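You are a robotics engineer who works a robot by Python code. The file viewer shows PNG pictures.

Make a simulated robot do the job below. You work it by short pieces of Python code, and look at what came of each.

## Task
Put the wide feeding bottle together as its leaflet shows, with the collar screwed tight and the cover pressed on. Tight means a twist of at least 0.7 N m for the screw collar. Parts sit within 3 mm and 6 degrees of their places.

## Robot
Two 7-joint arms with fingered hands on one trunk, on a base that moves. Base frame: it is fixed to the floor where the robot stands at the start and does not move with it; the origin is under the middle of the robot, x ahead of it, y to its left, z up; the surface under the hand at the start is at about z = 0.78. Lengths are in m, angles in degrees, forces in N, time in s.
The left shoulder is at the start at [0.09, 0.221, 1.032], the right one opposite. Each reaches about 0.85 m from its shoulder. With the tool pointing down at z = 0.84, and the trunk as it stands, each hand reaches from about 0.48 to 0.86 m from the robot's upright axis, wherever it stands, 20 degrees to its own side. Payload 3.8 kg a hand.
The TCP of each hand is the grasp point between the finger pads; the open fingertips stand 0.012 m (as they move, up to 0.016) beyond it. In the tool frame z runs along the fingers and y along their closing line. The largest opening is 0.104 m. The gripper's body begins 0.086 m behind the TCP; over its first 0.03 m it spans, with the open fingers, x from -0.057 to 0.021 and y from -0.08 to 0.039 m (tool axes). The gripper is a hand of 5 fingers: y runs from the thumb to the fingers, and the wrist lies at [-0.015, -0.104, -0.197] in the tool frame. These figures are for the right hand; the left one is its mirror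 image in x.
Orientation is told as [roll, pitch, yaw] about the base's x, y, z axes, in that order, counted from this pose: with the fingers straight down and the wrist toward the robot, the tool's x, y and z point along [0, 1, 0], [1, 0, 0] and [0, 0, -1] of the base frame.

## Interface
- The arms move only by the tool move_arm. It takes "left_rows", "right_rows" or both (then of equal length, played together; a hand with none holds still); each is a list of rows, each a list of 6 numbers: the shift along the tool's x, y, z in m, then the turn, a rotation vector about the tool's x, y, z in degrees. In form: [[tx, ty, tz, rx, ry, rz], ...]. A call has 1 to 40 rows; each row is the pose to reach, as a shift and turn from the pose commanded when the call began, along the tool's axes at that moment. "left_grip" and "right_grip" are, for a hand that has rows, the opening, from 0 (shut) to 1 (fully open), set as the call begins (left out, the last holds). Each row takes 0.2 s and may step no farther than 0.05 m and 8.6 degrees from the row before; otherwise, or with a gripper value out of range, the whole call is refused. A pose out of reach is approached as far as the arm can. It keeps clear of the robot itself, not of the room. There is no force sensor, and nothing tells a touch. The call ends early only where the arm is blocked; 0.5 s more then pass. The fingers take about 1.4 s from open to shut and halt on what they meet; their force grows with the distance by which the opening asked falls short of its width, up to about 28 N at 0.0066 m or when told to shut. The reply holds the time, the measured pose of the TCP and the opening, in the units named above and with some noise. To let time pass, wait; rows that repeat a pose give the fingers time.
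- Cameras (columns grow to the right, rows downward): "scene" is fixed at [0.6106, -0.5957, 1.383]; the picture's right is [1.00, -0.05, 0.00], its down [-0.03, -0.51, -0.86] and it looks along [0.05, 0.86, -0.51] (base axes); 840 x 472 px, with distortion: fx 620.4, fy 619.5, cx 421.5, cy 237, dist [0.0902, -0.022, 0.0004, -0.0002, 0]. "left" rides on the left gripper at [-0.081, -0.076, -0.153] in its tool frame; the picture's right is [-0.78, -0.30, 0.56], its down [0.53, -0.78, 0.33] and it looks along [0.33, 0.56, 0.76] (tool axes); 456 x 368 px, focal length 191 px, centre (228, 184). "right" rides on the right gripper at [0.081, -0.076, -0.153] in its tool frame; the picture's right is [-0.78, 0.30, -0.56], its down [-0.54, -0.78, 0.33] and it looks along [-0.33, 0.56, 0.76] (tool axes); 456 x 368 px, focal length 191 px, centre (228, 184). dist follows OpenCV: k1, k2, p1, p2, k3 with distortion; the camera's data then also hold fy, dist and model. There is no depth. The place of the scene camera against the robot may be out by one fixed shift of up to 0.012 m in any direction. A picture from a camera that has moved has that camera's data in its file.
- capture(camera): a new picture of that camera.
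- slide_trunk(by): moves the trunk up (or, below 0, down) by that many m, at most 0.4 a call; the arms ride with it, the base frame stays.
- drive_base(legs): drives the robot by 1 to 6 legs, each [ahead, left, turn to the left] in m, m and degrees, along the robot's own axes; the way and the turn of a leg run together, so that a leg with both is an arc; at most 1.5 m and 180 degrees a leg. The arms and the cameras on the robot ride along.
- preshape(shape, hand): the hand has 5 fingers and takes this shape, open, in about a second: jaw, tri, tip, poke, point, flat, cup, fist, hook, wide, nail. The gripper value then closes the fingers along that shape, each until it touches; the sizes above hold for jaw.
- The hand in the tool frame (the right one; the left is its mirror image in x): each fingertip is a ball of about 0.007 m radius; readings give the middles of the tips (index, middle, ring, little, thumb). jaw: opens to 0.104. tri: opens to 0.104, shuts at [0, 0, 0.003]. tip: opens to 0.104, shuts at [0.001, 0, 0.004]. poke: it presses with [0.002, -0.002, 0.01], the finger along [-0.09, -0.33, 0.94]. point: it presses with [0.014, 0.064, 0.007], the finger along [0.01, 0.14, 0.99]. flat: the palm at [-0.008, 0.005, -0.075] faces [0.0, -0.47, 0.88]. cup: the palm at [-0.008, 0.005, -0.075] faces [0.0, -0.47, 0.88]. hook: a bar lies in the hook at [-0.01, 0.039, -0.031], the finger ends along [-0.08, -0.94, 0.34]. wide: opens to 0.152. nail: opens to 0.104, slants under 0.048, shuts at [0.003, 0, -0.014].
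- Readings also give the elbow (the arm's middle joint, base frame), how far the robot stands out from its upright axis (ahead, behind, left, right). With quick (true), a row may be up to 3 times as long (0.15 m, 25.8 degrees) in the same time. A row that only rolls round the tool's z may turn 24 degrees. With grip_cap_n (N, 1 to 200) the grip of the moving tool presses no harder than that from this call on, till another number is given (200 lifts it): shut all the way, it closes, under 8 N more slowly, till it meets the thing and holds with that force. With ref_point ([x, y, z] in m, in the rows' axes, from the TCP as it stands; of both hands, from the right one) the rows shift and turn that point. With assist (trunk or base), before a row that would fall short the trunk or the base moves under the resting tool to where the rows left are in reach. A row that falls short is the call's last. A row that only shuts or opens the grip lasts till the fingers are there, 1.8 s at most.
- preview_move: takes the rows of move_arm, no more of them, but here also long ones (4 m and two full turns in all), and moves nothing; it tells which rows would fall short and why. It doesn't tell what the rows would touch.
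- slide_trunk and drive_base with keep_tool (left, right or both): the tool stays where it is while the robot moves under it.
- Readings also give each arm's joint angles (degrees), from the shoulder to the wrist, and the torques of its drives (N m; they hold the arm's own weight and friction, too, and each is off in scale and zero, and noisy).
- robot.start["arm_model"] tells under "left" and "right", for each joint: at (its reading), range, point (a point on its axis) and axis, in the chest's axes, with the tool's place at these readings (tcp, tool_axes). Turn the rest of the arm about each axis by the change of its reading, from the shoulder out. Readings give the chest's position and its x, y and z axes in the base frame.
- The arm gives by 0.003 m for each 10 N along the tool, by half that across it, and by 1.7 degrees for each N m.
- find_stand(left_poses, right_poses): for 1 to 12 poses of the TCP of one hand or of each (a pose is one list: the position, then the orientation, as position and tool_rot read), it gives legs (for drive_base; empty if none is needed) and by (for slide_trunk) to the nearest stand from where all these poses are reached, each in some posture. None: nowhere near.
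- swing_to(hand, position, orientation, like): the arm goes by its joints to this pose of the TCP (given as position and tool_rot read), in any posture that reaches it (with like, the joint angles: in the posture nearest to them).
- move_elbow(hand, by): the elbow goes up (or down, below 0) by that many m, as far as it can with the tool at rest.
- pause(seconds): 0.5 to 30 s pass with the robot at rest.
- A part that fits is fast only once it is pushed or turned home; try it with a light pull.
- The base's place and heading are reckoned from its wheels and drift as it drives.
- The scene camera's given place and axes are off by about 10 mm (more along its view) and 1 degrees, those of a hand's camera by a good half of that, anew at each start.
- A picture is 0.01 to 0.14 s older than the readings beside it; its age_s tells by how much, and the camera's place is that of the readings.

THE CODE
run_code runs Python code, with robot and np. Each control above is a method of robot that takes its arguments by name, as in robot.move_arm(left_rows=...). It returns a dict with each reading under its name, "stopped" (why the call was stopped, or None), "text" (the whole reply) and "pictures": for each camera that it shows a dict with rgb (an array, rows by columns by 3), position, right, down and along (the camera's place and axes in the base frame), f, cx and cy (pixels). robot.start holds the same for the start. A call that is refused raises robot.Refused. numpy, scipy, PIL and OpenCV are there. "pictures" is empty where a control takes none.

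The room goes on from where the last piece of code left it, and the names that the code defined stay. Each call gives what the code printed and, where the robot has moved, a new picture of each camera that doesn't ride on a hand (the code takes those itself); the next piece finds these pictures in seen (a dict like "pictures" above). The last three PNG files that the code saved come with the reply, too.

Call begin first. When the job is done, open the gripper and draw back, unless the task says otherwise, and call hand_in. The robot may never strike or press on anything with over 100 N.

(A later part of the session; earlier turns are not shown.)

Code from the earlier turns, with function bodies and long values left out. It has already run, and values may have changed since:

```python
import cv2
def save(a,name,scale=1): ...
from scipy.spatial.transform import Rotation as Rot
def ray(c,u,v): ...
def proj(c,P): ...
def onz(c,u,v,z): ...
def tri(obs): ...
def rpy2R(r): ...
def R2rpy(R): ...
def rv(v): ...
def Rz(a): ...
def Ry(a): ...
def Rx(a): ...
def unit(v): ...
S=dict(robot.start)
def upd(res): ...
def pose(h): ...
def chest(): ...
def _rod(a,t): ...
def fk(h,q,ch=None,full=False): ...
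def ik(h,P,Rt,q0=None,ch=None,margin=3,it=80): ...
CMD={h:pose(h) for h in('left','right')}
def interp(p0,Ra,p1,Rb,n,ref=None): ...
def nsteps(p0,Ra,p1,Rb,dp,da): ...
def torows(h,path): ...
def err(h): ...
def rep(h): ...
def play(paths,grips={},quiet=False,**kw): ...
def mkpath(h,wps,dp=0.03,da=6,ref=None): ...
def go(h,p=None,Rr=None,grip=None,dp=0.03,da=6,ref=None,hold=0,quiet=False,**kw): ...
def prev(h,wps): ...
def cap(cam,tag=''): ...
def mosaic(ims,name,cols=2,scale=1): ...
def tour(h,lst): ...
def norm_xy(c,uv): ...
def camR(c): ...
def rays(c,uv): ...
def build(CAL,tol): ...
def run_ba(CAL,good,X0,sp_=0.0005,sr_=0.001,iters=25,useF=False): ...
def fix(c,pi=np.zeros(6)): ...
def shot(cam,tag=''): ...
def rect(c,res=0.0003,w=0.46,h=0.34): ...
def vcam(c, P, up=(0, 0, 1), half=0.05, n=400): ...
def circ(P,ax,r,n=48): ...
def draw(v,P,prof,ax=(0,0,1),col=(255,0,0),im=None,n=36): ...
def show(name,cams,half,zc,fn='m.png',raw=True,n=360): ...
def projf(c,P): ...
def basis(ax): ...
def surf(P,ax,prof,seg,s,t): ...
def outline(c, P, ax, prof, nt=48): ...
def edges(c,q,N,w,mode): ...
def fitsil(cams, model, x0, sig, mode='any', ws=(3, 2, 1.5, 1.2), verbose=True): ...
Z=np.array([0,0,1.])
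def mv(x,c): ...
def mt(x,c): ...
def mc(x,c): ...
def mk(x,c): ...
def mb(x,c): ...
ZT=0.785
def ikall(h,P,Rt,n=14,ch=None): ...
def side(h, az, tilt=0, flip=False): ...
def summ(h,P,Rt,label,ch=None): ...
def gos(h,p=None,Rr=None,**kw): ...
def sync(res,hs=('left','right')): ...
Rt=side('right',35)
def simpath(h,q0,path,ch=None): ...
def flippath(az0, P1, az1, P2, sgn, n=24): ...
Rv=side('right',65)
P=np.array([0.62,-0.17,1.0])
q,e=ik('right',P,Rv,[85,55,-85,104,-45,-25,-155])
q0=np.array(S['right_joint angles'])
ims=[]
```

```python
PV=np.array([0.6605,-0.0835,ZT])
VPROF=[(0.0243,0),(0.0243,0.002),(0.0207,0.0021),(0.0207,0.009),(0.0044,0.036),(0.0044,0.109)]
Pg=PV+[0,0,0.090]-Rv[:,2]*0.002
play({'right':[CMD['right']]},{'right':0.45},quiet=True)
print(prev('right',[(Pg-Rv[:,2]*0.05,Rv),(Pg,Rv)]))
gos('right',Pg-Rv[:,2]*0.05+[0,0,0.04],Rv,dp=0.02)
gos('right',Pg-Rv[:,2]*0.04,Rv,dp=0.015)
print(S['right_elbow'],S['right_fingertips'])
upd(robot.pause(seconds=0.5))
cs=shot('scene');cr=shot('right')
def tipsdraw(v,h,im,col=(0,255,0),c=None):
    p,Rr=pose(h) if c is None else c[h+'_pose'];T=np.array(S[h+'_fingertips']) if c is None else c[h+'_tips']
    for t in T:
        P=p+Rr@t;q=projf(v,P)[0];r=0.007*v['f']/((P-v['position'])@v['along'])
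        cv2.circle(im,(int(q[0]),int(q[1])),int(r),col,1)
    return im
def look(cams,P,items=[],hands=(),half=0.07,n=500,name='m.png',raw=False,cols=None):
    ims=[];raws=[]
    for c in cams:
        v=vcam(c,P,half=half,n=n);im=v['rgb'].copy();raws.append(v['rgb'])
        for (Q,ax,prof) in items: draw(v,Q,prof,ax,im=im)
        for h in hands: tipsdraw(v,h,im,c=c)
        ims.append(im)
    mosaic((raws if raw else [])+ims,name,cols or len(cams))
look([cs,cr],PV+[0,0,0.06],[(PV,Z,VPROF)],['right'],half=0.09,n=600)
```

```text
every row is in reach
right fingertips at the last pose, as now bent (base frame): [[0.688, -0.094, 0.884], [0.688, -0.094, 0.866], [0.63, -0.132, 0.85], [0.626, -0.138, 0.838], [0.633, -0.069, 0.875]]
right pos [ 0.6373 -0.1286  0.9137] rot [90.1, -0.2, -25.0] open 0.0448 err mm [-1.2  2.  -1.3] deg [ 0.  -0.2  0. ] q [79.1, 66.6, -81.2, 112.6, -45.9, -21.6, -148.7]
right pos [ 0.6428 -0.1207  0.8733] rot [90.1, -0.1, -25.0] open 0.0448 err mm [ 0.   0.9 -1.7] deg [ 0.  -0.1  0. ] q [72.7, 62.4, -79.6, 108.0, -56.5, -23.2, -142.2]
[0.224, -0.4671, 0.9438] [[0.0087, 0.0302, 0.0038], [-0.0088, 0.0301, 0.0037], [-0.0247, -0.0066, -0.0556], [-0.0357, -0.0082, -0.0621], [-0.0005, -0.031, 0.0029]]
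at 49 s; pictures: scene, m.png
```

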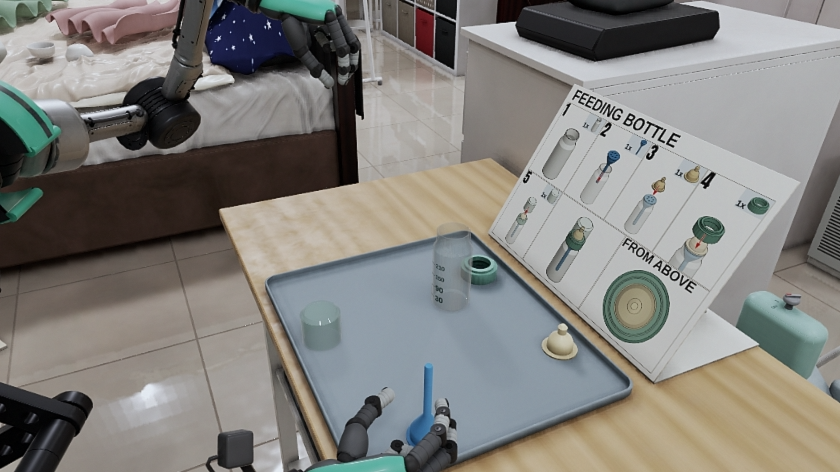

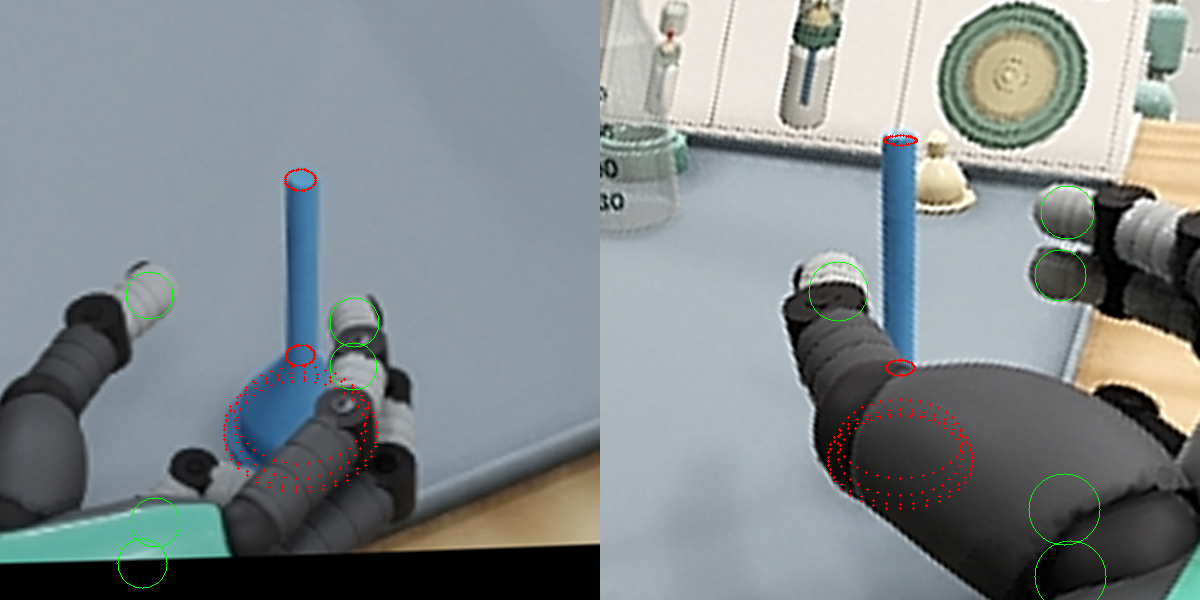

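```python
def meas(n=3):
    A={h:[] for h in CMD}
    for i in range(n):
        upd(robot.pause(seconds=0.5))
        for h in CMD: A[h].append(pose(h))
    return {h:(np.mean([a[0] for a in A[h]],0),Rot.from_matrix([a[1] for a in A[h]]).mean().as_matrix()) for h in CMD}
def fine(h,P,Rr=None,tol=0.0007,n=3,rot=False):
    for i in range(n):
        p,Rm=meas(3)[h];d=np.array(P)-p
        if np.linalg.norm(d)<tol or np.linalg.norm(d)>0.008: break
        go(h,CMD[h][0]+0.8*d,None,quiet=True)
    else: p,Rm=meas(3)[h];d=np.array(P)-p
    print(h,'fine residual mm',np.round(-d*1000,1),'cmd offset',np.round((CMD[h][0]-P)*1000,1));return p,Rm
gos('right',Pg,Rv,dp=0.01)
fine('right',Pg)
play({'right':[CMD['right']]},{'right':0.2},quiet=True,grip_cap_n=6)
cs=shot('scene');cr=shot('right');print(S['right_fingertips'])
look([cs,cr],PV+[0,0,0.08],[(PV,Z,VPROF)],['right'],half=0.05,n=500)
```

```text
right pos [ 0.6587 -0.0846  0.8731] rot [90.1, -0.2, -25.0] open 0.0448 err mm [-1.   0.7 -1.9] deg [ 0.  -0.2  0. ] q [75.8, 55.6, -81.8, 104.5, -49.3, -25.0, -149.5]
right fine residual mm [ 0.5 -1.2  2.2] cmd offset [ 1.4 -1.6  0.7]
[[0.0089, 0.0162, 0.0034], [-0.0091, 0.0171, 0.0046], [-0.025, -0.0074, -0.0562], [-0.0357, -0.0082, -0.0621], [0.0001, -0.0177, 0.0029]]
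at 59 s; pictures: scene, m.png
```

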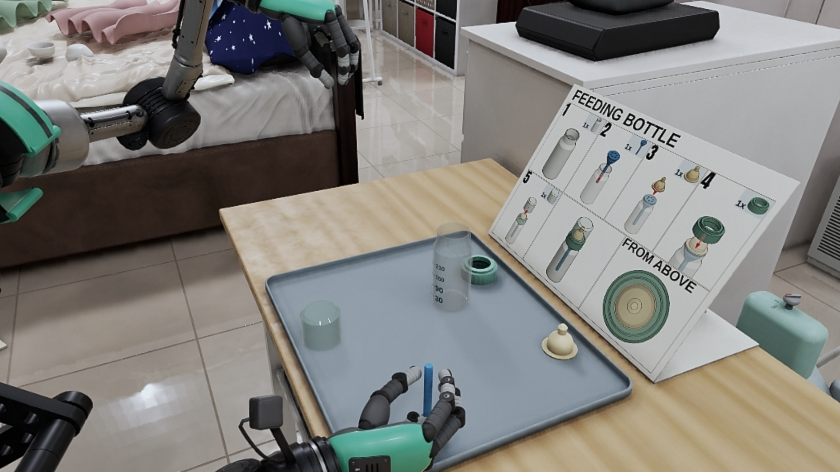

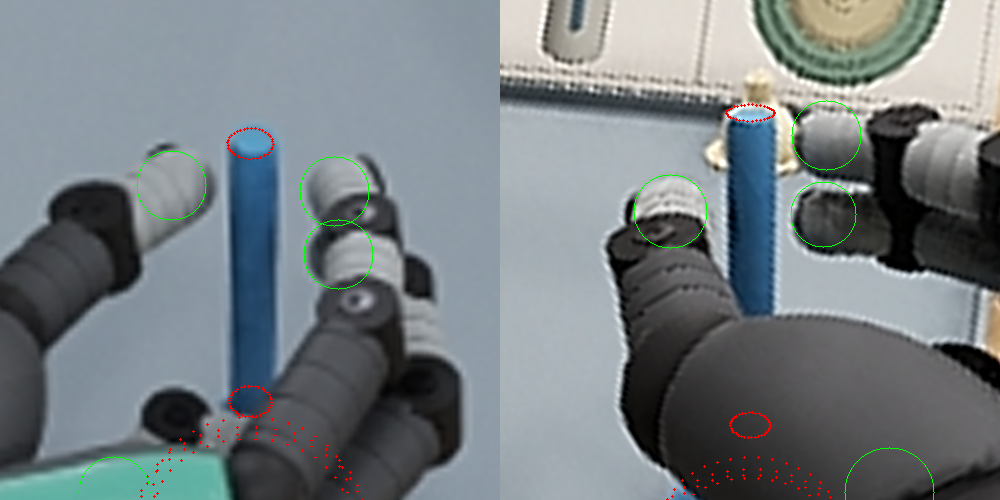

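```python
play({'right':[CMD['right']]},{'right':0},grip_cap_n=5)
upd(robot.pause(seconds=0.6));print(S['right_opening'],S['right_fingertips'])
play({'right':[CMD['right']]*3},{'right':0},grip_cap_n=10)
print(S['right_opening'],S['right_fingertips'])
cs0=shot('scene');cr0=shot('right')
go('right',CMD['right'][0]+[0,0,0.04],dp=0.008)
print(S['right_opening'],S['right_fingertips'])
upd(robot.pause(seconds=0.5))
cs=shot('scene');cr=shot('right')
look([cs0,cr0,cs,cr],PV+[0,0,0.09],[(PV,Z,VPROF)],['right'],half=0.07,n=450)
```

```text
right pos [ 0.6602 -0.0865  0.8773] rot [90.2, -0.1, -25.0] open 0.0053 err mm [-0.9  0.4  1.6] deg [ 0.1 -0.2  0. ] q [76.2, 55.7, -81.8, 104.5, -48.8, -24.7, -149.7]
0.0048 [[0.0087, 0.0075, 0.0034], [-0.0093, 0.0076, 0.0033], [-0.0246, -0.0061, -0.0626], [-0.0361, -0.0075, -0.0692], [0.0, -0.0117, 0.0032]]
right pos [ 0.6601 -0.0866  0.8773] rot [90.1, 0.0, -25.0] open 0.0031 err mm [-1.   0.3  1.6] deg [ 0.1 -0.   0. ] q [76.2, 55.8, -81.8, 104.5, -48.7, -24.7, -149.8]
0.0031 [[0.0095, 0.0065, 0.0042], [-0.0081, 0.008, 0.0039], [-0.0247, -0.0054, -0.0648], [-0.0369, -0.005, -0.0702], [-0.0005, -0.0113, 0.0025]]
right pos [ 0.6602 -0.0853  0.9166] rot [90.1, 0.0, -25.0] open 0.0032 err mm [-0.9  1.6  0.9] deg [ 0.1 -0.   0. ] q [83.0, 57.9, -84.1, 108.2, -37.4, -24.7, -156.9]
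0.0032 [[0.0095, 0.0065, 0.0042], [-0.0081, 0.008, 0.0039], [-0.0247, -0.0054, -0.0648], [-0.0369, -0.005, -0.0702], [-0.0005, -0.0113, 0.0025]]
at 64 s; pictures: scene, m.png
```

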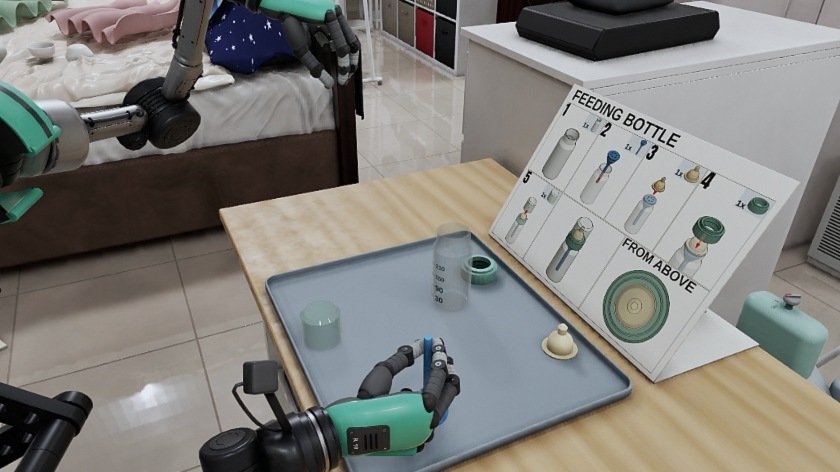

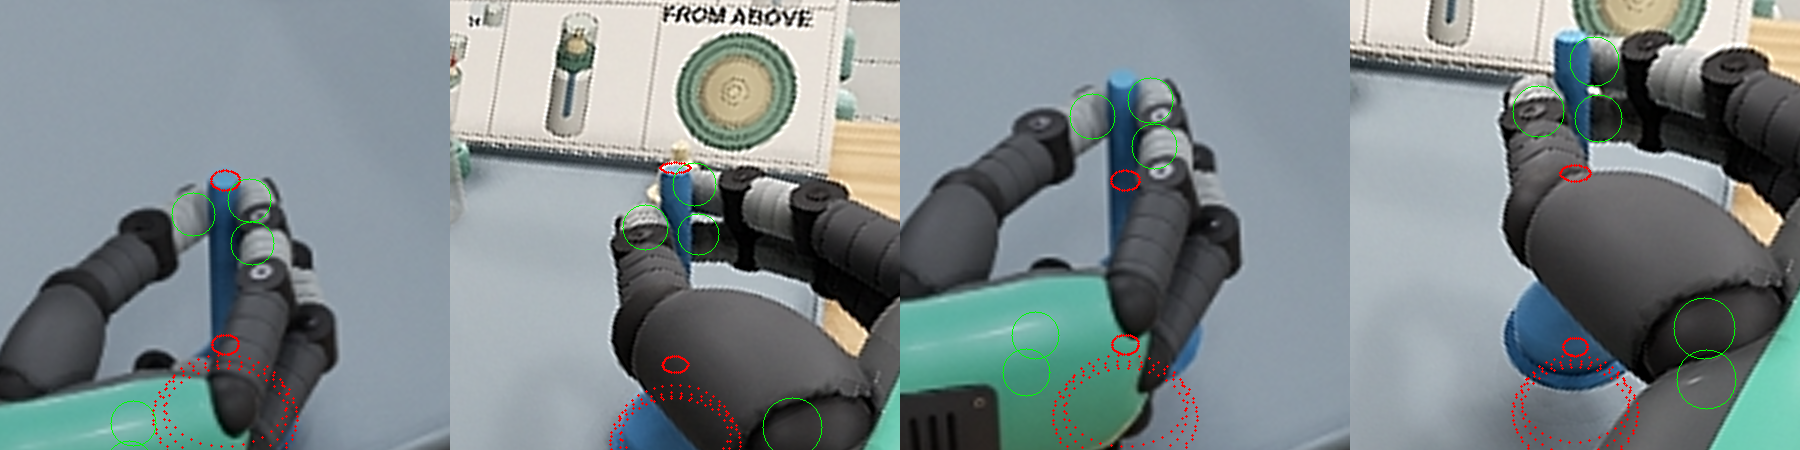

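```python
P1=np.array([0.665,-0.09,0.99]);P2=np.array([0.665,-0.01,0.97])
for y in(-15,-30,-45): summ('left',[0.665,-0.01,1.02],rpy2R([0,0,y]),f'L yaw{y}')
path=mkpath('right',[(P1,Rv)],dp=0.015)+flippath(65,P1,0,P2,1,n=34)
print(len(path));t=robot.preview_move(right_rows=torows('right',path))['text'];print(t)
assert t.startswith('every')
play({'right':path});print(S['right_fingertips'],S['right_elbow'])
upd(robot.pause(seconds=0.5))
cs=shot('scene');cr=shot('right');cl=shot('left')
look([cs,cr,cl],P2+[0,0,0.045],[],['right'],half=0.08,n=500)
```

```text
L yaw-15 10 [([90, -15, -13, 68, 5, -105, 9], [0.37, 0.14, 0.98]), ([89, -19, -8, 68, -2, -105, 6], [0.36, 0.12, 0.98]), ([111, 12, -62, 68, -120, 88, -145], [0.38, 0.26, 1.07])]
L yaw-30 13 [([90, -20, -2, 66, 4, -104, -9], [0.36, 0.12, 0.98]), ([146, 12, -122, 66, -56, 53, -165], [0.32, 0.26, 1.2]), ([120, 17, -78, 66, 83, -75, 21], [0.37, 0.28, 1.1])]
L yaw-45 13 [([152, 5, -142, 61, -17, 49, 160], [0.31, 0.23, 1.22]), ([110, 13, -60, 61, 77, -82, 1], [0.38, 0.26, 1.06]), ([107, 11, -53, 61, 71, -85, 0], [0.38, 0.25, 1.05])]
39
every row is in reach
right fingertips at the last pose, as now bent (base frame): [[0.669, -0.003, 0.961], [0.669, -0.002, 0.978], [0.6, -0.014, 0.995], [0.595, -0.015, 1.007], [0.668, -0.021, 0.97]]
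right pos [ 0.6645 -0.0099  0.9698] rot [-90.1, -0.1, 89.9] open 0.0034 err mm [-0.5  0.1 -0.2] deg [ 0.1 -0.1 -0.1] q [60.2, 32.1, -46.1, 112.4, 15.3, -31.9, -52.5]
[[0.0096, 0.0088, 0.0042], [-0.0081, 0.008, 0.0039], [-0.0255, -0.0037, -0.0656], [-0.0369, -0.005, -0.0702], [-0.0005, -0.0113, 0.0025]] [0.2813, -0.3586, 0.8596]
at 72 s; pictures: scene, m.png
```

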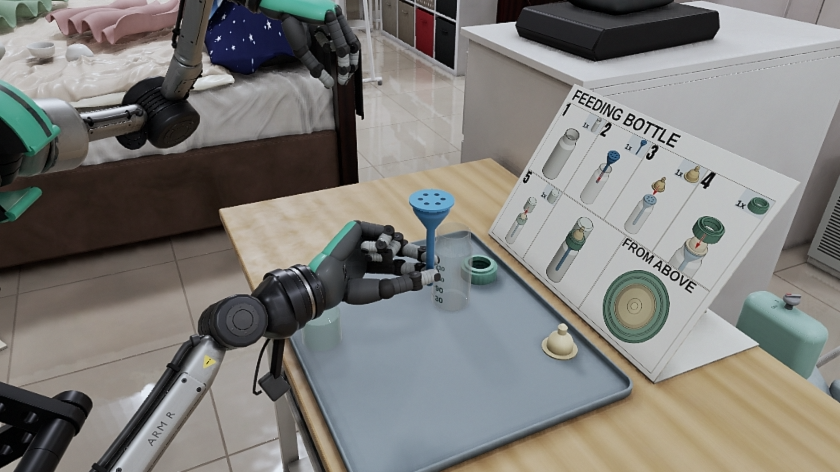

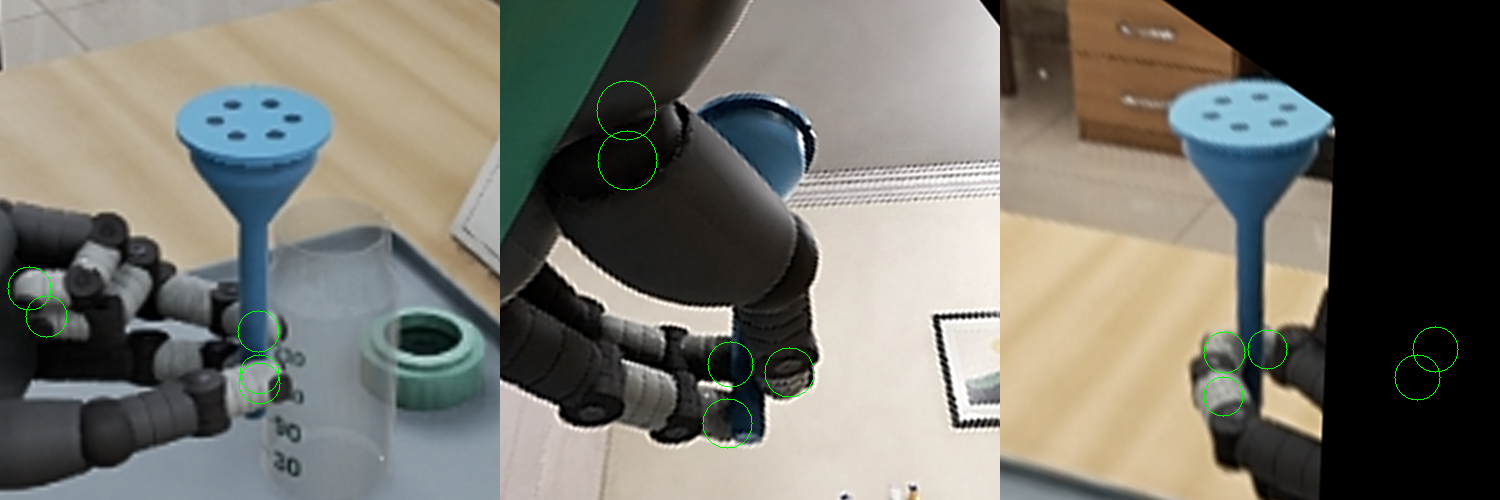

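```python
gos('right',[0.665,0.0,0.93],None,dp=0.015)
RL=rpy2R([0,0,-30])
gos('left',[0.62,0.1,1.11],rpy2R([0,-10,-25]),grip=0.7)
gos('left',[0.667,0.0,1.07],RL,dp=0.02)
upd(robot.pause(seconds=0.5))
cs=shot('scene');cr=shot('right');cl=shot('left')
def fitpose(cams,P,ax,prof,mode,sig=(0.004,0.004,0.004,0.08,0.08),ws=(5,3,2,1.5,1.2)):
    e1,e2,a=basis(ax)
    m=lambda x,c:[(np.array(P)+x[:3],unit(a+x[3]*e1+x[4]*e2),prof)]
    x=fitsil(cams,m,np.zeros(5),sig,mode,ws);Q,A,_=m(x,None)[0];return Q,A
VP,VA=fitpose([cs,cr,cl],[0.666,0.002,1.022],-Z,VPROF,(-1,0,1));print(VP,VA)
look([cs,cr,cl],VP-[0,0,0.03],[(VP,VA,VPROF)],['right','left'],half=0.08,n=500)
```

```text
right pos [0.6668 0.0002 0.931 ] rot [-90.1, 0.0, 89.8] open 0.0034 err mm [1.8 0.2 1. ] deg [-0.  -0.1 -0.2] q [55.3, 29.6, -46.5, 110.1, 9.4, -28.4, -52.1]
left pos [0.6211 0.1008 1.1113] rot [-0.1, -10.2, -24.8] open 0.0736 err mm [1.1 0.8 1.3] deg [-0.2 -0.1  0.2] q [102.0, 26.0, -37.2, 88.4, 58.9, -97.4, 19.7]
left pos [0.6666 0.0025 1.0735] rot [0.0, -0.2, -29.9] open 0.0736 err mm [-0.4  2.5  3.5] deg [-0.1 -0.2  0.1] q [109.7, 6.3, -45.0, 59.0, 56.5, -93.5, 11.8]
n 206 med px 0.22
[ 0.6666 -0.0021  1.0233] [-0.0017  0.0131 -0.9999]
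at 78 s; pictures: scene, m.png
```

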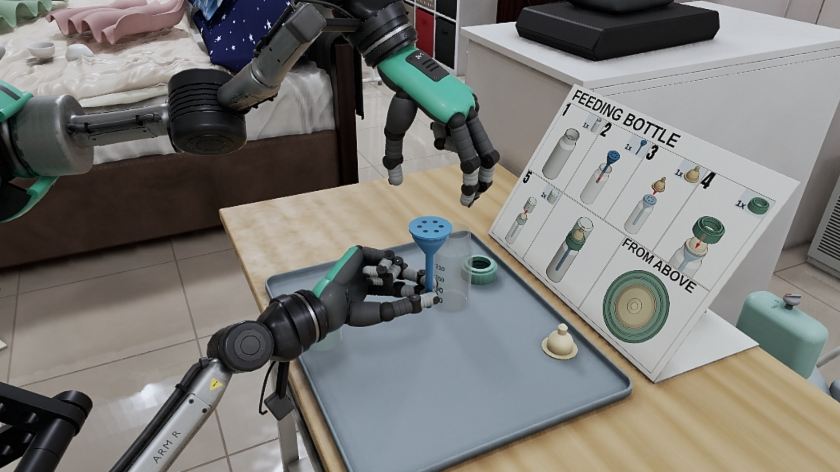

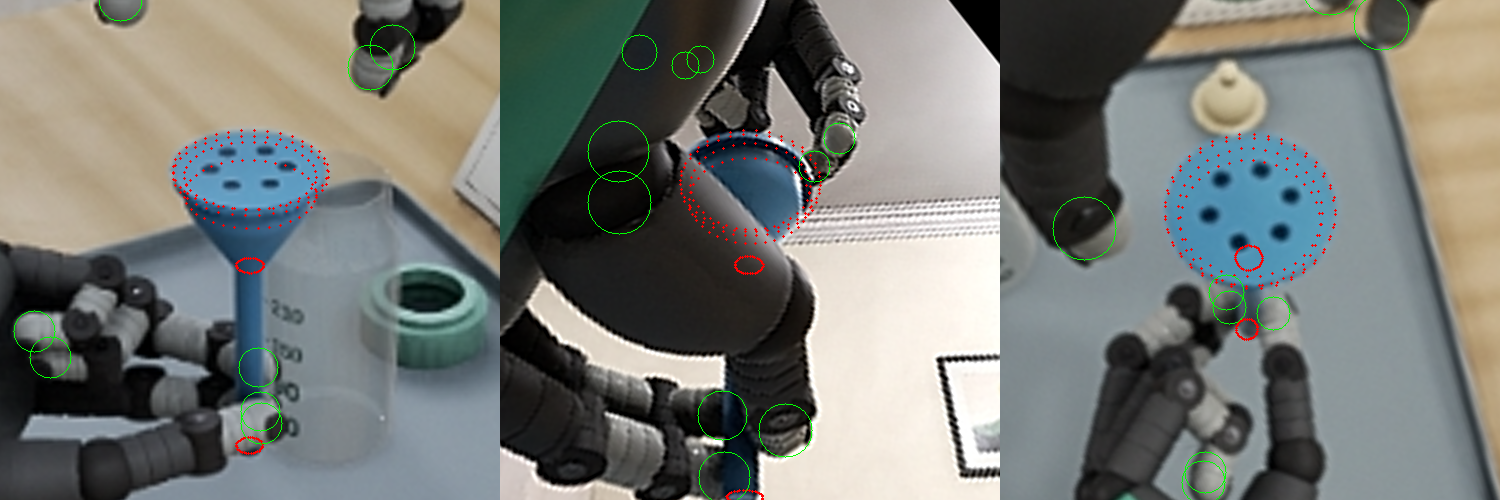

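```python
PgL=VP+[0,0,0.001]-RL[:,1]*0.0005
gos('left',PgL+[0,0,0.015],RL,dp=0.012,grip=0.62)
gos('left',PgL,RL,dp=0.005)
m=meas(3);print('left-target',(m['left'][0]-PgL)*1000)
cs=shot('scene');cr=shot('right');cl=shot('left');print(S['left_fingertips'])
look([cs,cr,cl],VP-[0,0,0.0],[(VP,VA,VPROF)],['left'],half=0.06,n=500)
```

```text
left pos [ 0.6667 -0.0013  1.0412] rot [0.0, -0.3, -29.8] open 0.0652 err mm [0.5 0.5 1.9] deg [-0.1 -0.3  0.2] q [104.8, 8.1, -45.7, 64.7, 55.3, -92.2, 13.9]
left pos [ 0.667  -0.0014  1.0263] rot [0.0, -0.3, -29.8] open 0.0652 err mm [0.8 0.4 2. ] deg [-0.1 -0.3  0.2] q [102.9, 8.8, -46.1, 66.4, 54.7, -91.2, 14.3]
left-target [0.5928 0.1743 1.9061]
[[-0.0092, 0.0391, 0.0039], [0.0085, 0.0385, 0.004], [0.0248, -0.0068, -0.0547], [0.0365, -0.0087, -0.0623], [0.0003, -0.0399, 0.0035]]
at 82 s; pictures: scene, m.png
```

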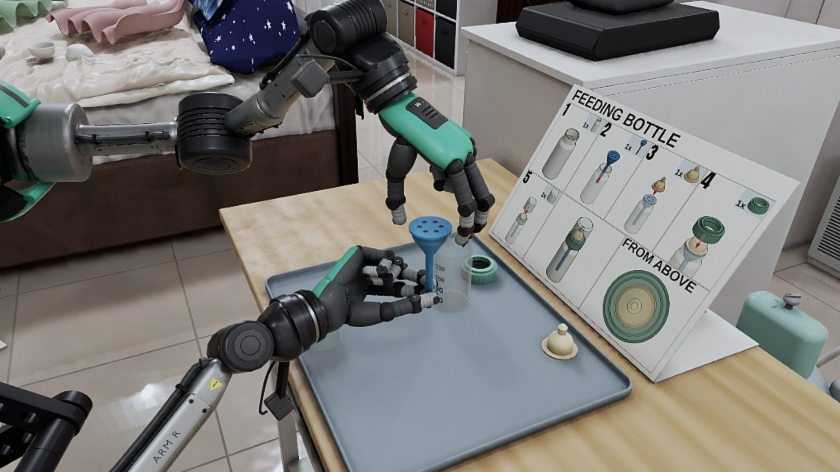

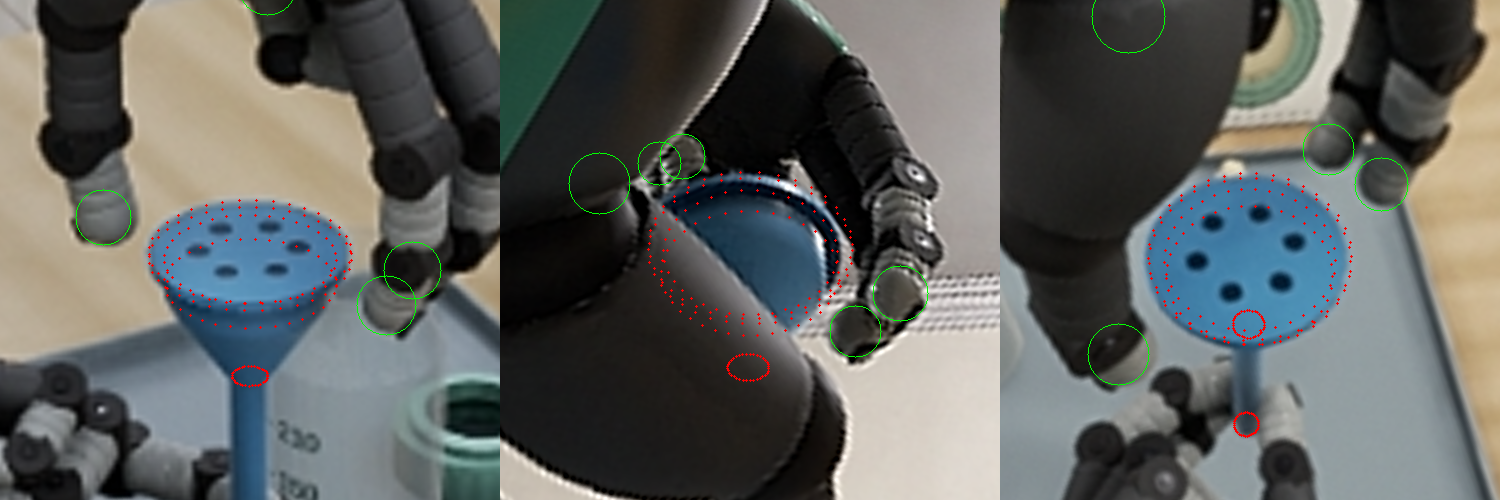

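```python
go('left',CMD['left'][0]+[-0.0005,0,-0.0025])
m=meas(3);print('left-target',(m['left'][0]-PgL)*1000)
play({'left':[CMD['left']]},{'left':0.3},grip_cap_n=5)
upd(robot.pause(seconds=1.0));print(S['left_opening'],S['left_fingertips'])
cs=shot('scene');cr=shot('right');cl=shot('left')
look([cs,cr,cl],VP-[0,0,0.0],[(VP,VA,VPROF)],['left'],half=0.06,n=500,raw=True)
```

```text
left pos [ 0.6656 -0.0028  1.025 ] rot [0.0, -0.2, -29.8] open 0.0652 err mm [-0.1 -1.   3.2] deg [-0.1 -0.2  0.2] q [102.4, 9.0, -46.1, 67.1, 54.6, -91.3, 14.5]
left-target [-0.5739 -0.9257  0.6061]
left pos [ 0.6656 -0.0028  1.0247] rot [0.0, -0.2, -29.8] open 0.0424 err mm [-0.1 -1.   2.9] deg [-0.1 -0.2  0.2] q [102.4, 9.0, -46.1, 67.1, 54.6, -91.3, 14.5]
0.0424 [[-0.009, 0.0266, 0.004], [0.0088, 0.0266, 0.0036], [0.0256, -0.0062, -0.0625], [0.0362, -0.0056, -0.0683], [-0.0002, -0.031, 0.0034]]
at 87 s; pictures: scene, m.png
```

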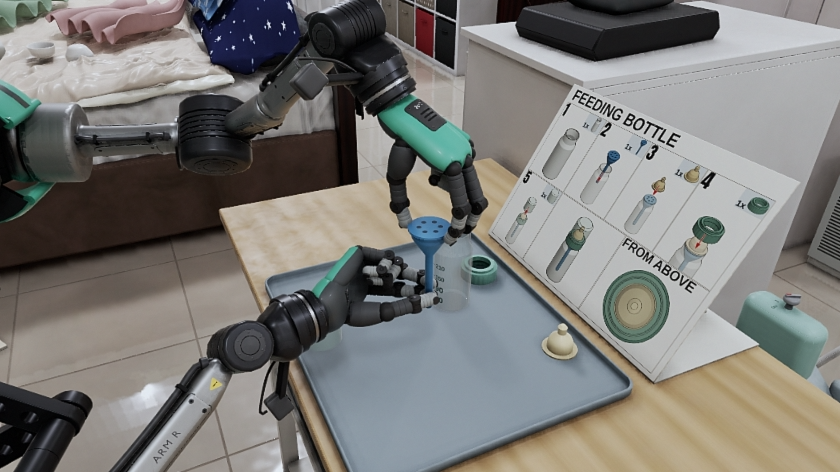

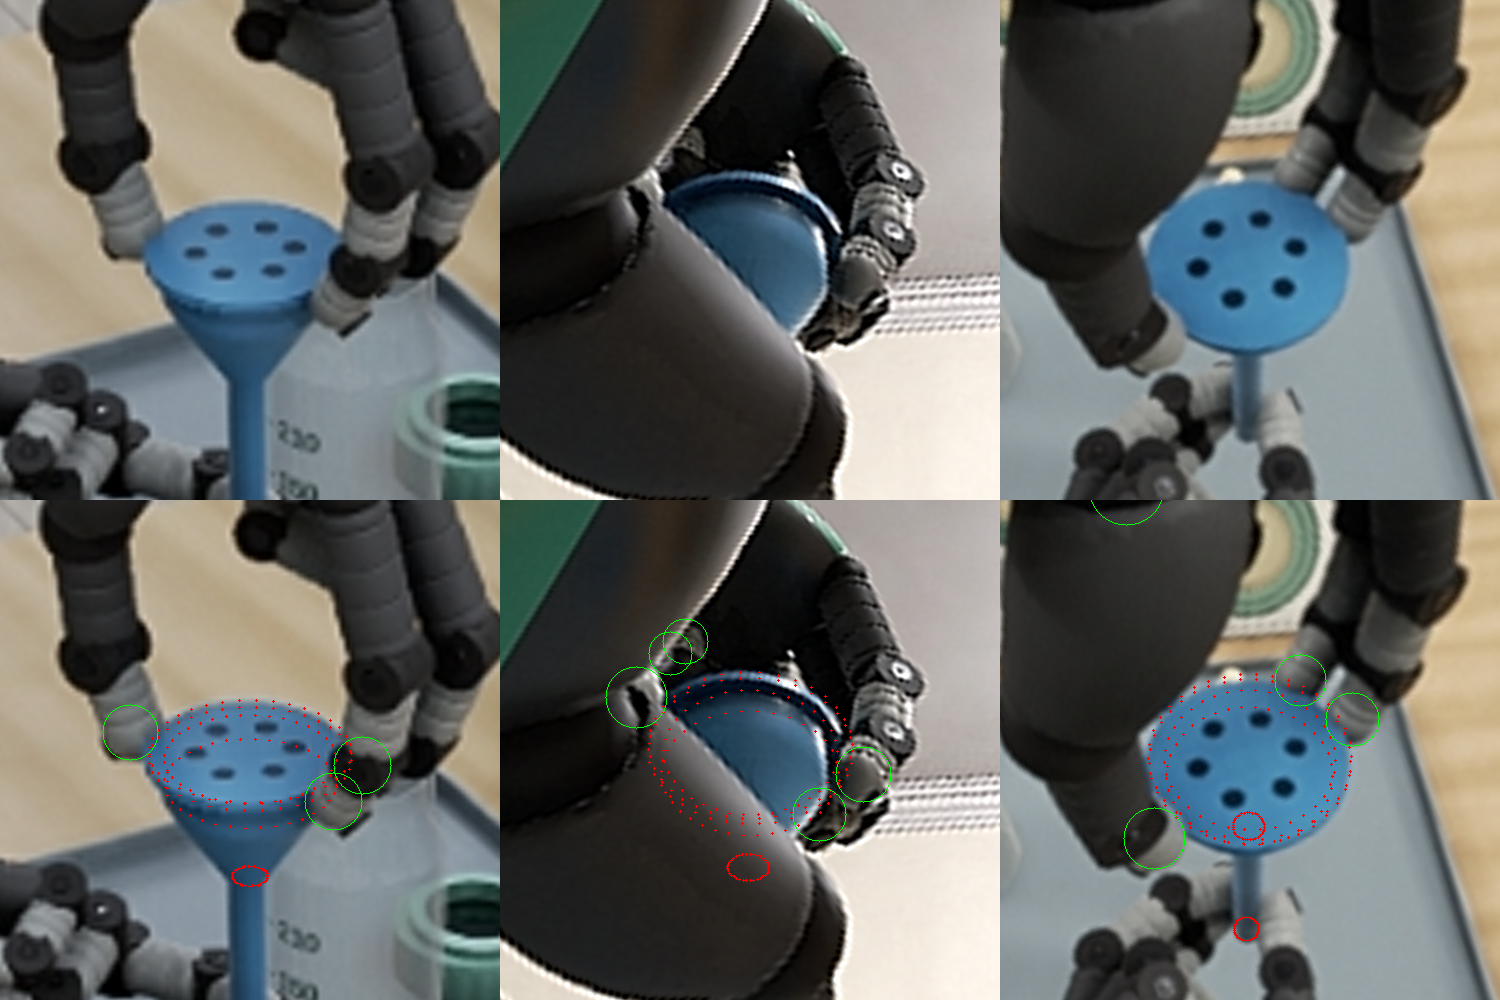

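```python
play({'right':[CMD['right']]},{'right':0.35})
upd(robot.pause(seconds=0.8));print(S['left_opening'],S['left_fingertips'])
if S['left_opening']>0.038:
    gos('right',CMD['right'][0]+[-0.04,-0.005,0.0],None,dp=0.01)
upd(robot.pause(seconds=0.5))
cs=shot('scene');cr=shot('right');cl=shot('left')
VP,VA=fitpose([cs,cr,cl],VP,VA,VPROF,(-1,0,1));print(VP,VA)
look([cs,cr,cl],VP-[0,0,0.04],[(VP,VA,VPROF)],['left'],half=0.08,n=500)
```

```text
right pos [0.6669 0.0001 0.9311] rot [-90.1, 0.0, 89.8] open 0.0358 err mm [1.9 0.1 1.1] deg [-0.  -0.1 -0.2] q [55.3, 29.6, -46.5, 110.1, 9.4, -28.4, -52.1]
0.0419 [[-0.009, 0.0266, 0.004], [0.0088, 0.0266, 0.0036], [0.0256, -0.0062, -0.0625], [0.0362, -0.0056, -0.0683], [-0.0002, -0.031, 0.0034]]
right pos [ 0.6238 -0.0045  0.9301] rot [-90.1, 0.0, 89.9] open 0.0359 err mm [-1.2  0.5  0.1] deg [-0.  -0.1 -0.1] q [49.2, 32.5, -44.6, 119.4, 5.9, -32.0, -50.4]
n 215 med px 0.2
[ 0.6659 -0.0025  1.0239] [ 0.0157  0.0318 -0.9994]
at 91 s; pictures: scene, m.png
```

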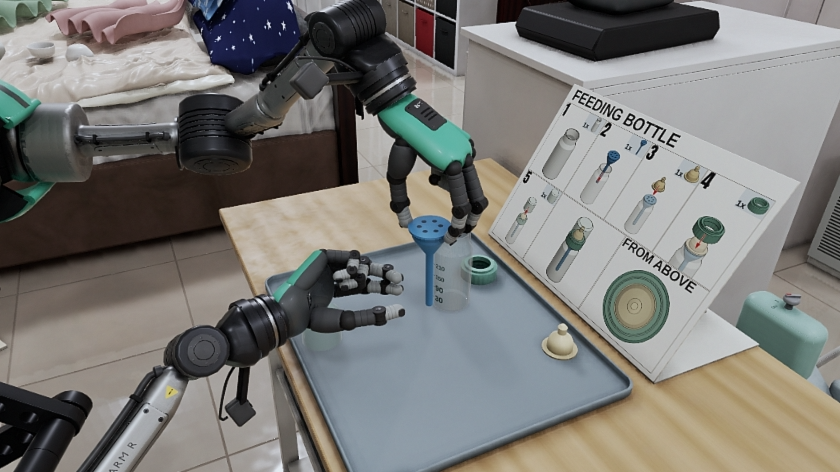

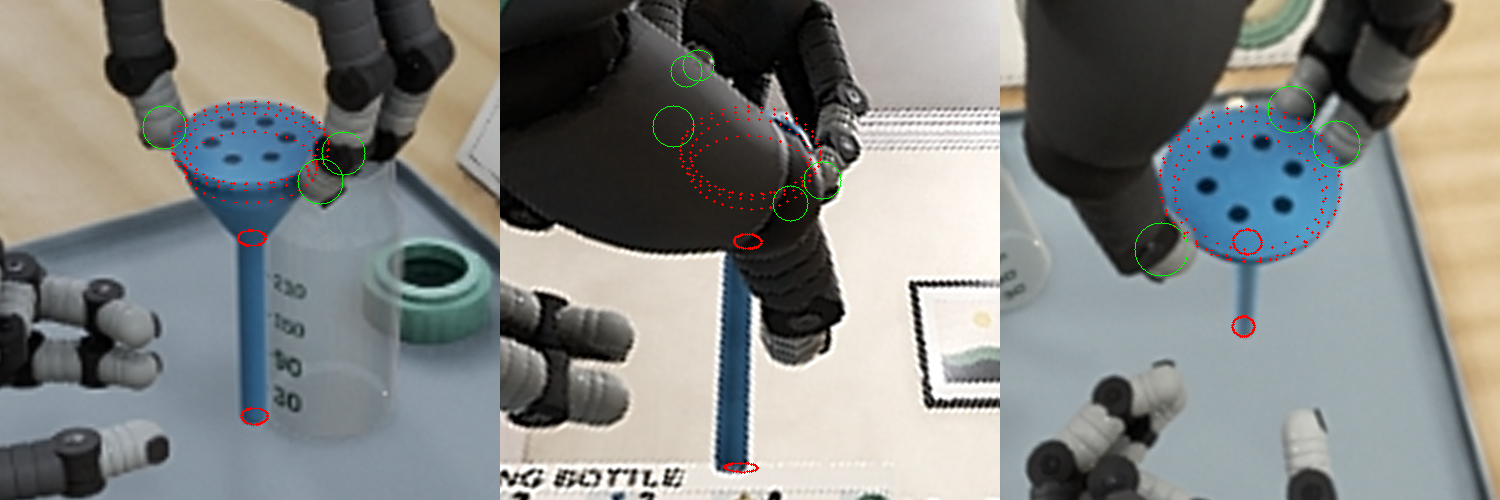

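```python
PB=np.array([0.7158,0.1781,ZT]);HB=0.127
BPROF=[(0.028,0),(0.030,0.004),(0.030,0.0987),(0.0247,0.111),(0.0247,0.127)]
def inhand(h,P,A):
    p,Rm=meas(3)[h];return Rm.T@(P-p),Rm.T@A
def align(a,b):
    v=np.cross(a,b);s=np.linalg.norm(v);return np.eye(3) if s<1e-9 else Rot.from_rotvec(v/s*np.arctan2(s,a@b)).as_matrix()
vp,va=inhand('left',VP,VA);print(vp,va)
RL2=align(RL@va,-Z)@RL
gos('left',CMD['left'][0]+[0,0,0.025],RL2,dp=0.008)
gos('left',PB+[0,0,HB+0.109+0.025]-RL2@vp,RL2,dp=0.015)
# right hand: back to handshake
gos('right',[0.62,-0.08,0.99],None,dp=0.02)
path=flippath(65,[0.64,-0.04,0.99],0,[0.62,-0.08,0.99],1,n=30)[::-1]+[(np.array([0.64,-0.04,0.99]),Rv)]
t=robot.preview_move(right_rows=torows('right',path))['text'];print(t)
if t.startswith('every'): play({'right':path})
upd(robot.pause(seconds=0.5))
cs=shot('scene');cr=shot('right');cl=shot('left')
p,Rm=pose('left');VP,VA=fitpose([cs,cr,cl],p+Rm@vp,Rm@va,VPROF,(-1,0,1));print(VP,VA)
look([cs,cr,cl],VP-[0,0,0.08],[(VP,VA,VPROF),(PB,Z,BPROF)],[],half=0.11,n=550)
```

```text
[-0.0016 -0.0005  0.0003] [ 0.0354 -0.0057  0.9994]
left pos [ 0.6672 -0.002   1.0509] rot [-1.8, -0.5, -29.8] open 0.0415 err mm [ 1.5 -0.2  4.1] deg [ 0.1 -0.3  0.2] q [105.7, 7.5, -44.2, 62.7, 56.0, -92.3, 13.3]
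left pos [0.7185 0.1787 1.0513] rot [-1.8, -0.6, -29.9] open 0.0418 err mm [ 1.5 -0.5  5.1] deg [ 0.1 -0.4  0.1] q [107.7, 20.6, -39.2, 50.0, 61.6, -91.1, -9.3]
right pos [ 0.6216 -0.0773  0.989 ] rot [-90.1, 0.2, 90.0] open 0.0359 err mm [ 1.6  2.7 -1. ] deg [-0.2 -0.1  0. ] q [55.7, 48.6, -39.8, 125.6, 23.0, -30.8, -49.8]
every row is in reach
right fingertips at the last pose, as now bent (base frame): [[0.664, -0.047, 0.998], [0.664, -0.047, 0.981], [0.61, -0.087, 0.965], [0.607, -0.093, 0.953], [0.618, -0.026, 0.99]]
right pos [ 0.64   -0.0401  0.9901] rot [90.0, 0.0, -25.2] open 0.0359 err mm [ 0.  -0.1  0.1] deg [-0.   0.  -0.2] q [107.0, 54.8, -100.8, 116.1, -18.0, -34.8, -163.3]
n 329 med px 0.2
[0.7164 0.1799 1.049 ] [-0.0117 -0.0096 -0.9999]
at 105 s; pictures: scene, m.png
```

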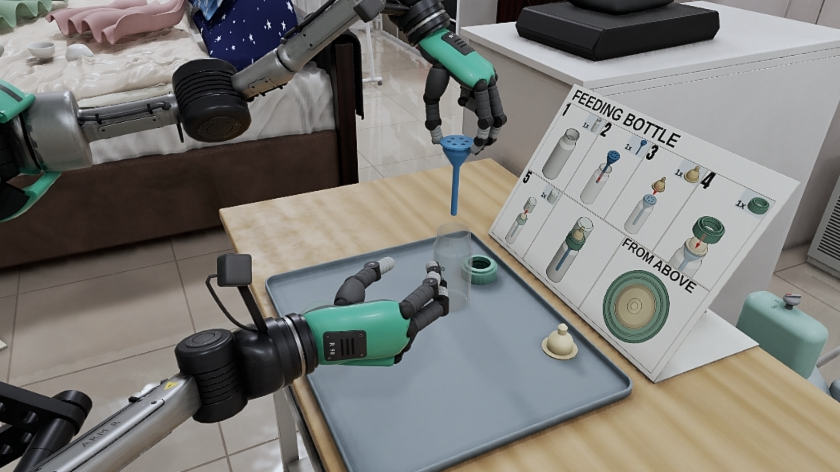

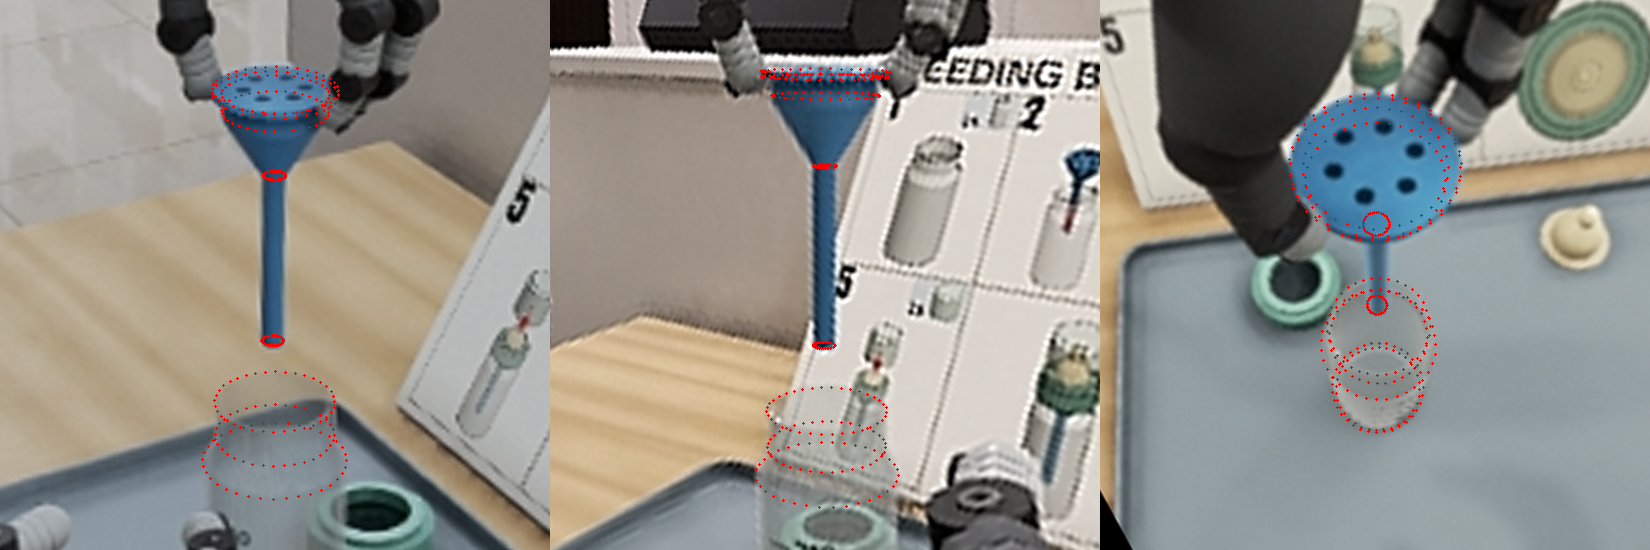

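```python
gos('right',[0.66,0.01,0.88],Rv,dp=0.02)
gos('left',CMD['left'][0]+[-0.0005,-0.0012,0.912+0.027-VP[2]],None,dp=0.012)
upd(robot.pause(seconds=0.5))
def obs3(): return [shot('scene'),shot('right'),shot('left')]
cams=obs3()
p,Rm=pose('left');VP,VA=fitpose(cams,p+Rm@vp,Rm@va,VPROF,(-1,0,1));print(VP,VA,VP-PB)
look(cams,VP-[0,0,0.02],[(VP,VA,VPROF),(PB,Z,BPROF)],[],half=0.055,n=500,raw=True)
```

```text
right pos [0.6585 0.0092 0.8797] rot [90.2, 0.2, -25.1] open 0.0359 err mm [-1.5 -0.8 -0.3] deg [ 0.3  0.1 -0.1] q [94.5, 41.2, -103.6, 102.6, -37.2, -40.8, -150.5]
left pos [0.7169 0.1801 0.9396] rot [-1.8, -0.5, -29.8] open 0.0407 err mm [0.4 2.1 3.4] deg [ 0.1 -0.3  0.2] q [91.3, 27.3, -40.1, 65.2, 61.6, -83.3, -5.7]
n 314 med px 0.24
[0.7153 0.1782 0.9387] [-0.0249 -0.0428 -0.9988] [-0.0005  0.0001  0.1537]
at 110 s; pictures: scene, m.png
```

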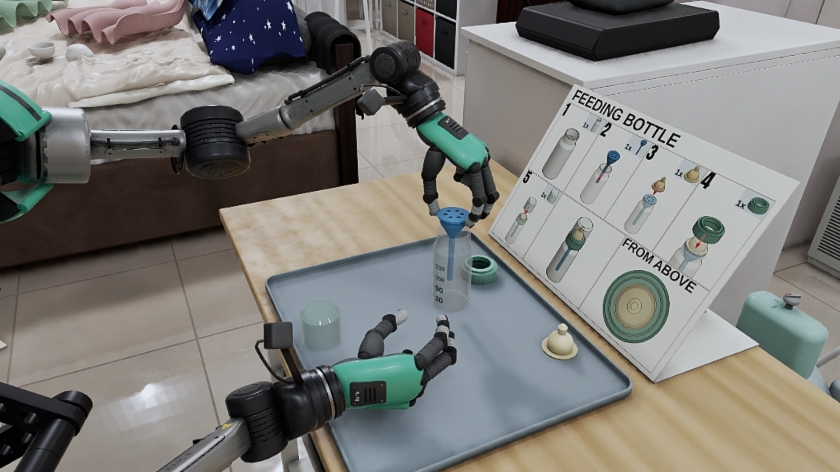

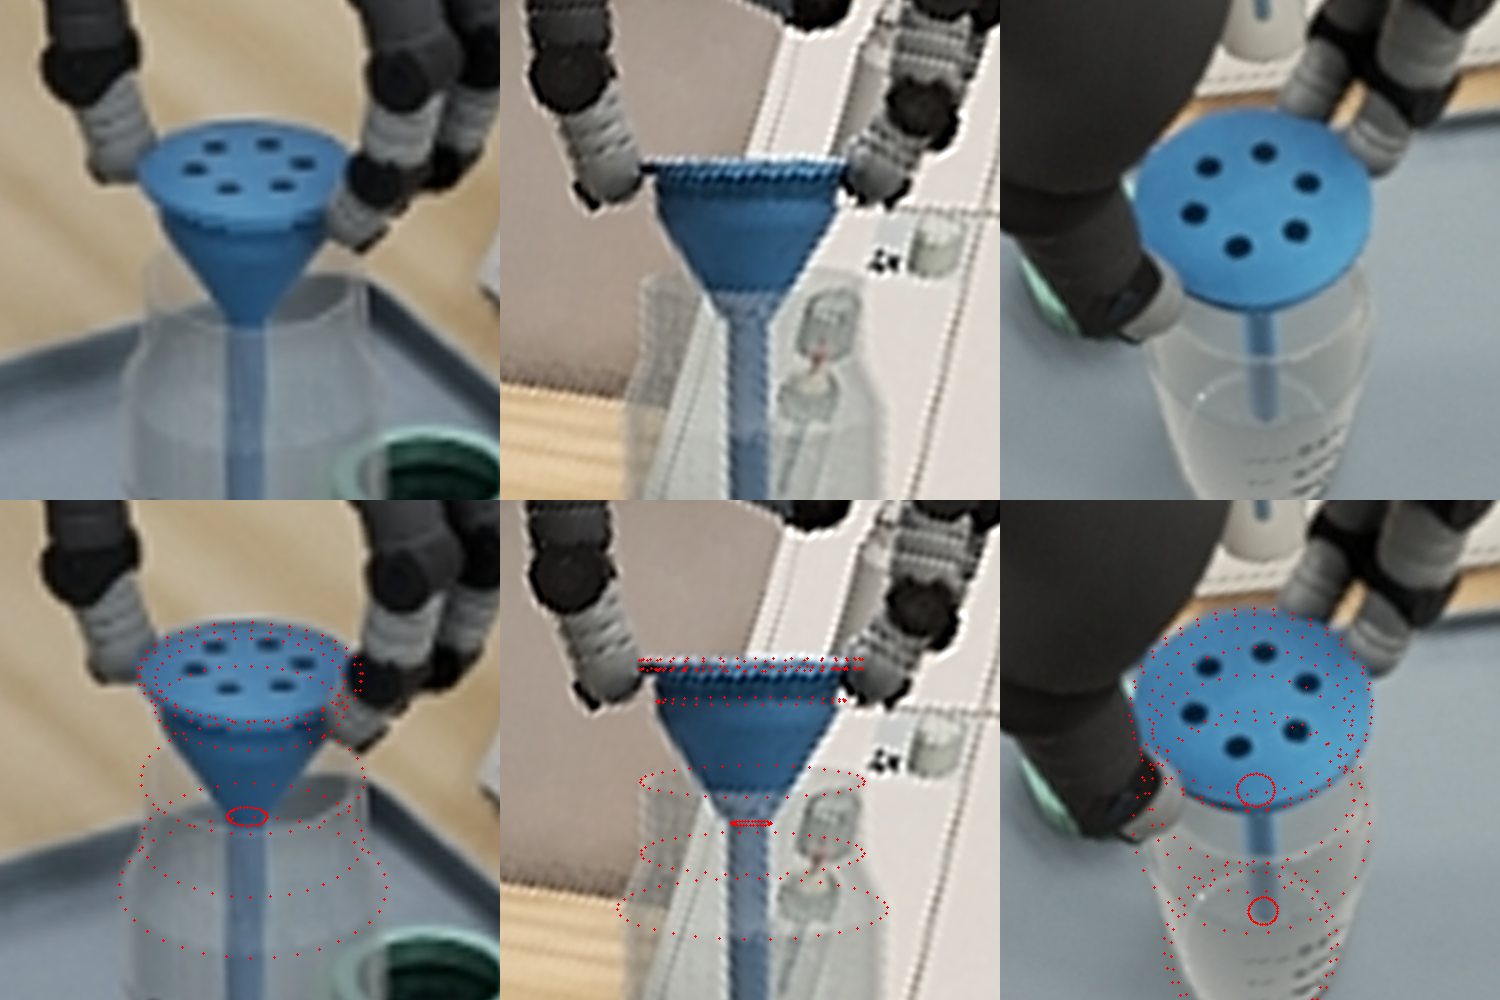

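```python
go('left',CMD['left'][0]+[0.0008,0.0003,-0.0175],None,dp=0.004)
cams=obs3()
p,Rm=pose('left');VP,VA=fitpose(cams,VP-[0,0,0.0175],VA,VPROF,(-1,0,1));print(VP,VA,VP-PB)
look(cams,VP-[0,0,0.02],[(PB,Z,BPROF)],[],half=0.055,n=500,name='a.png')
if np.linalg.norm((VP-PB)[:2])<0.0025 and VP[2]<0.925:
    play({'left':[CMD['left']]},{'left':0.62})
    upd(robot.pause(seconds=0.7))
    cams=obs3()
    VP,VA=fitpose(cams,PB+[0,0,0.129],-Z,VPROF,(-1,0,1));print(VP,VA,VP-PB)
    look(cams,VP-[0,0,0.02],[(VP,VA,VPROF),(PB,Z,BPROF)],[],half=0.055,n=500,raw=True)
```

```text
left pos [0.719  0.1784 0.9229] rot [-1.8, -0.5, -29.8] open 0.0418 err mm [1.7 0.1 4.2] deg [ 0.1 -0.3  0.2] q [89.3, 27.5, -40.2, 65.6, 61.2, -81.6, -6.0]
n 320 med px 0.37
[0.7173 0.1781 0.9203] [-0.0239 -0.0396 -0.9989] [ 0.0015 -0.      0.1353]
left pos [0.719  0.1784 0.9231] rot [-1.8, -0.5, -29.8] open 0.0643 err mm [1.7 0.1 4.4] deg [ 0.1 -0.3  0.2] q [89.4, 27.5, -40.2, 65.6, 61.2, -81.6, -6.0]
n 324 med px 0.23
[0.7165 0.1772 0.915 ] [-0.0021  0.0021 -1.    ] [ 0.0007 -0.0009  0.13  ]
at 114 s; pictures: scene, a.png, m.png
```

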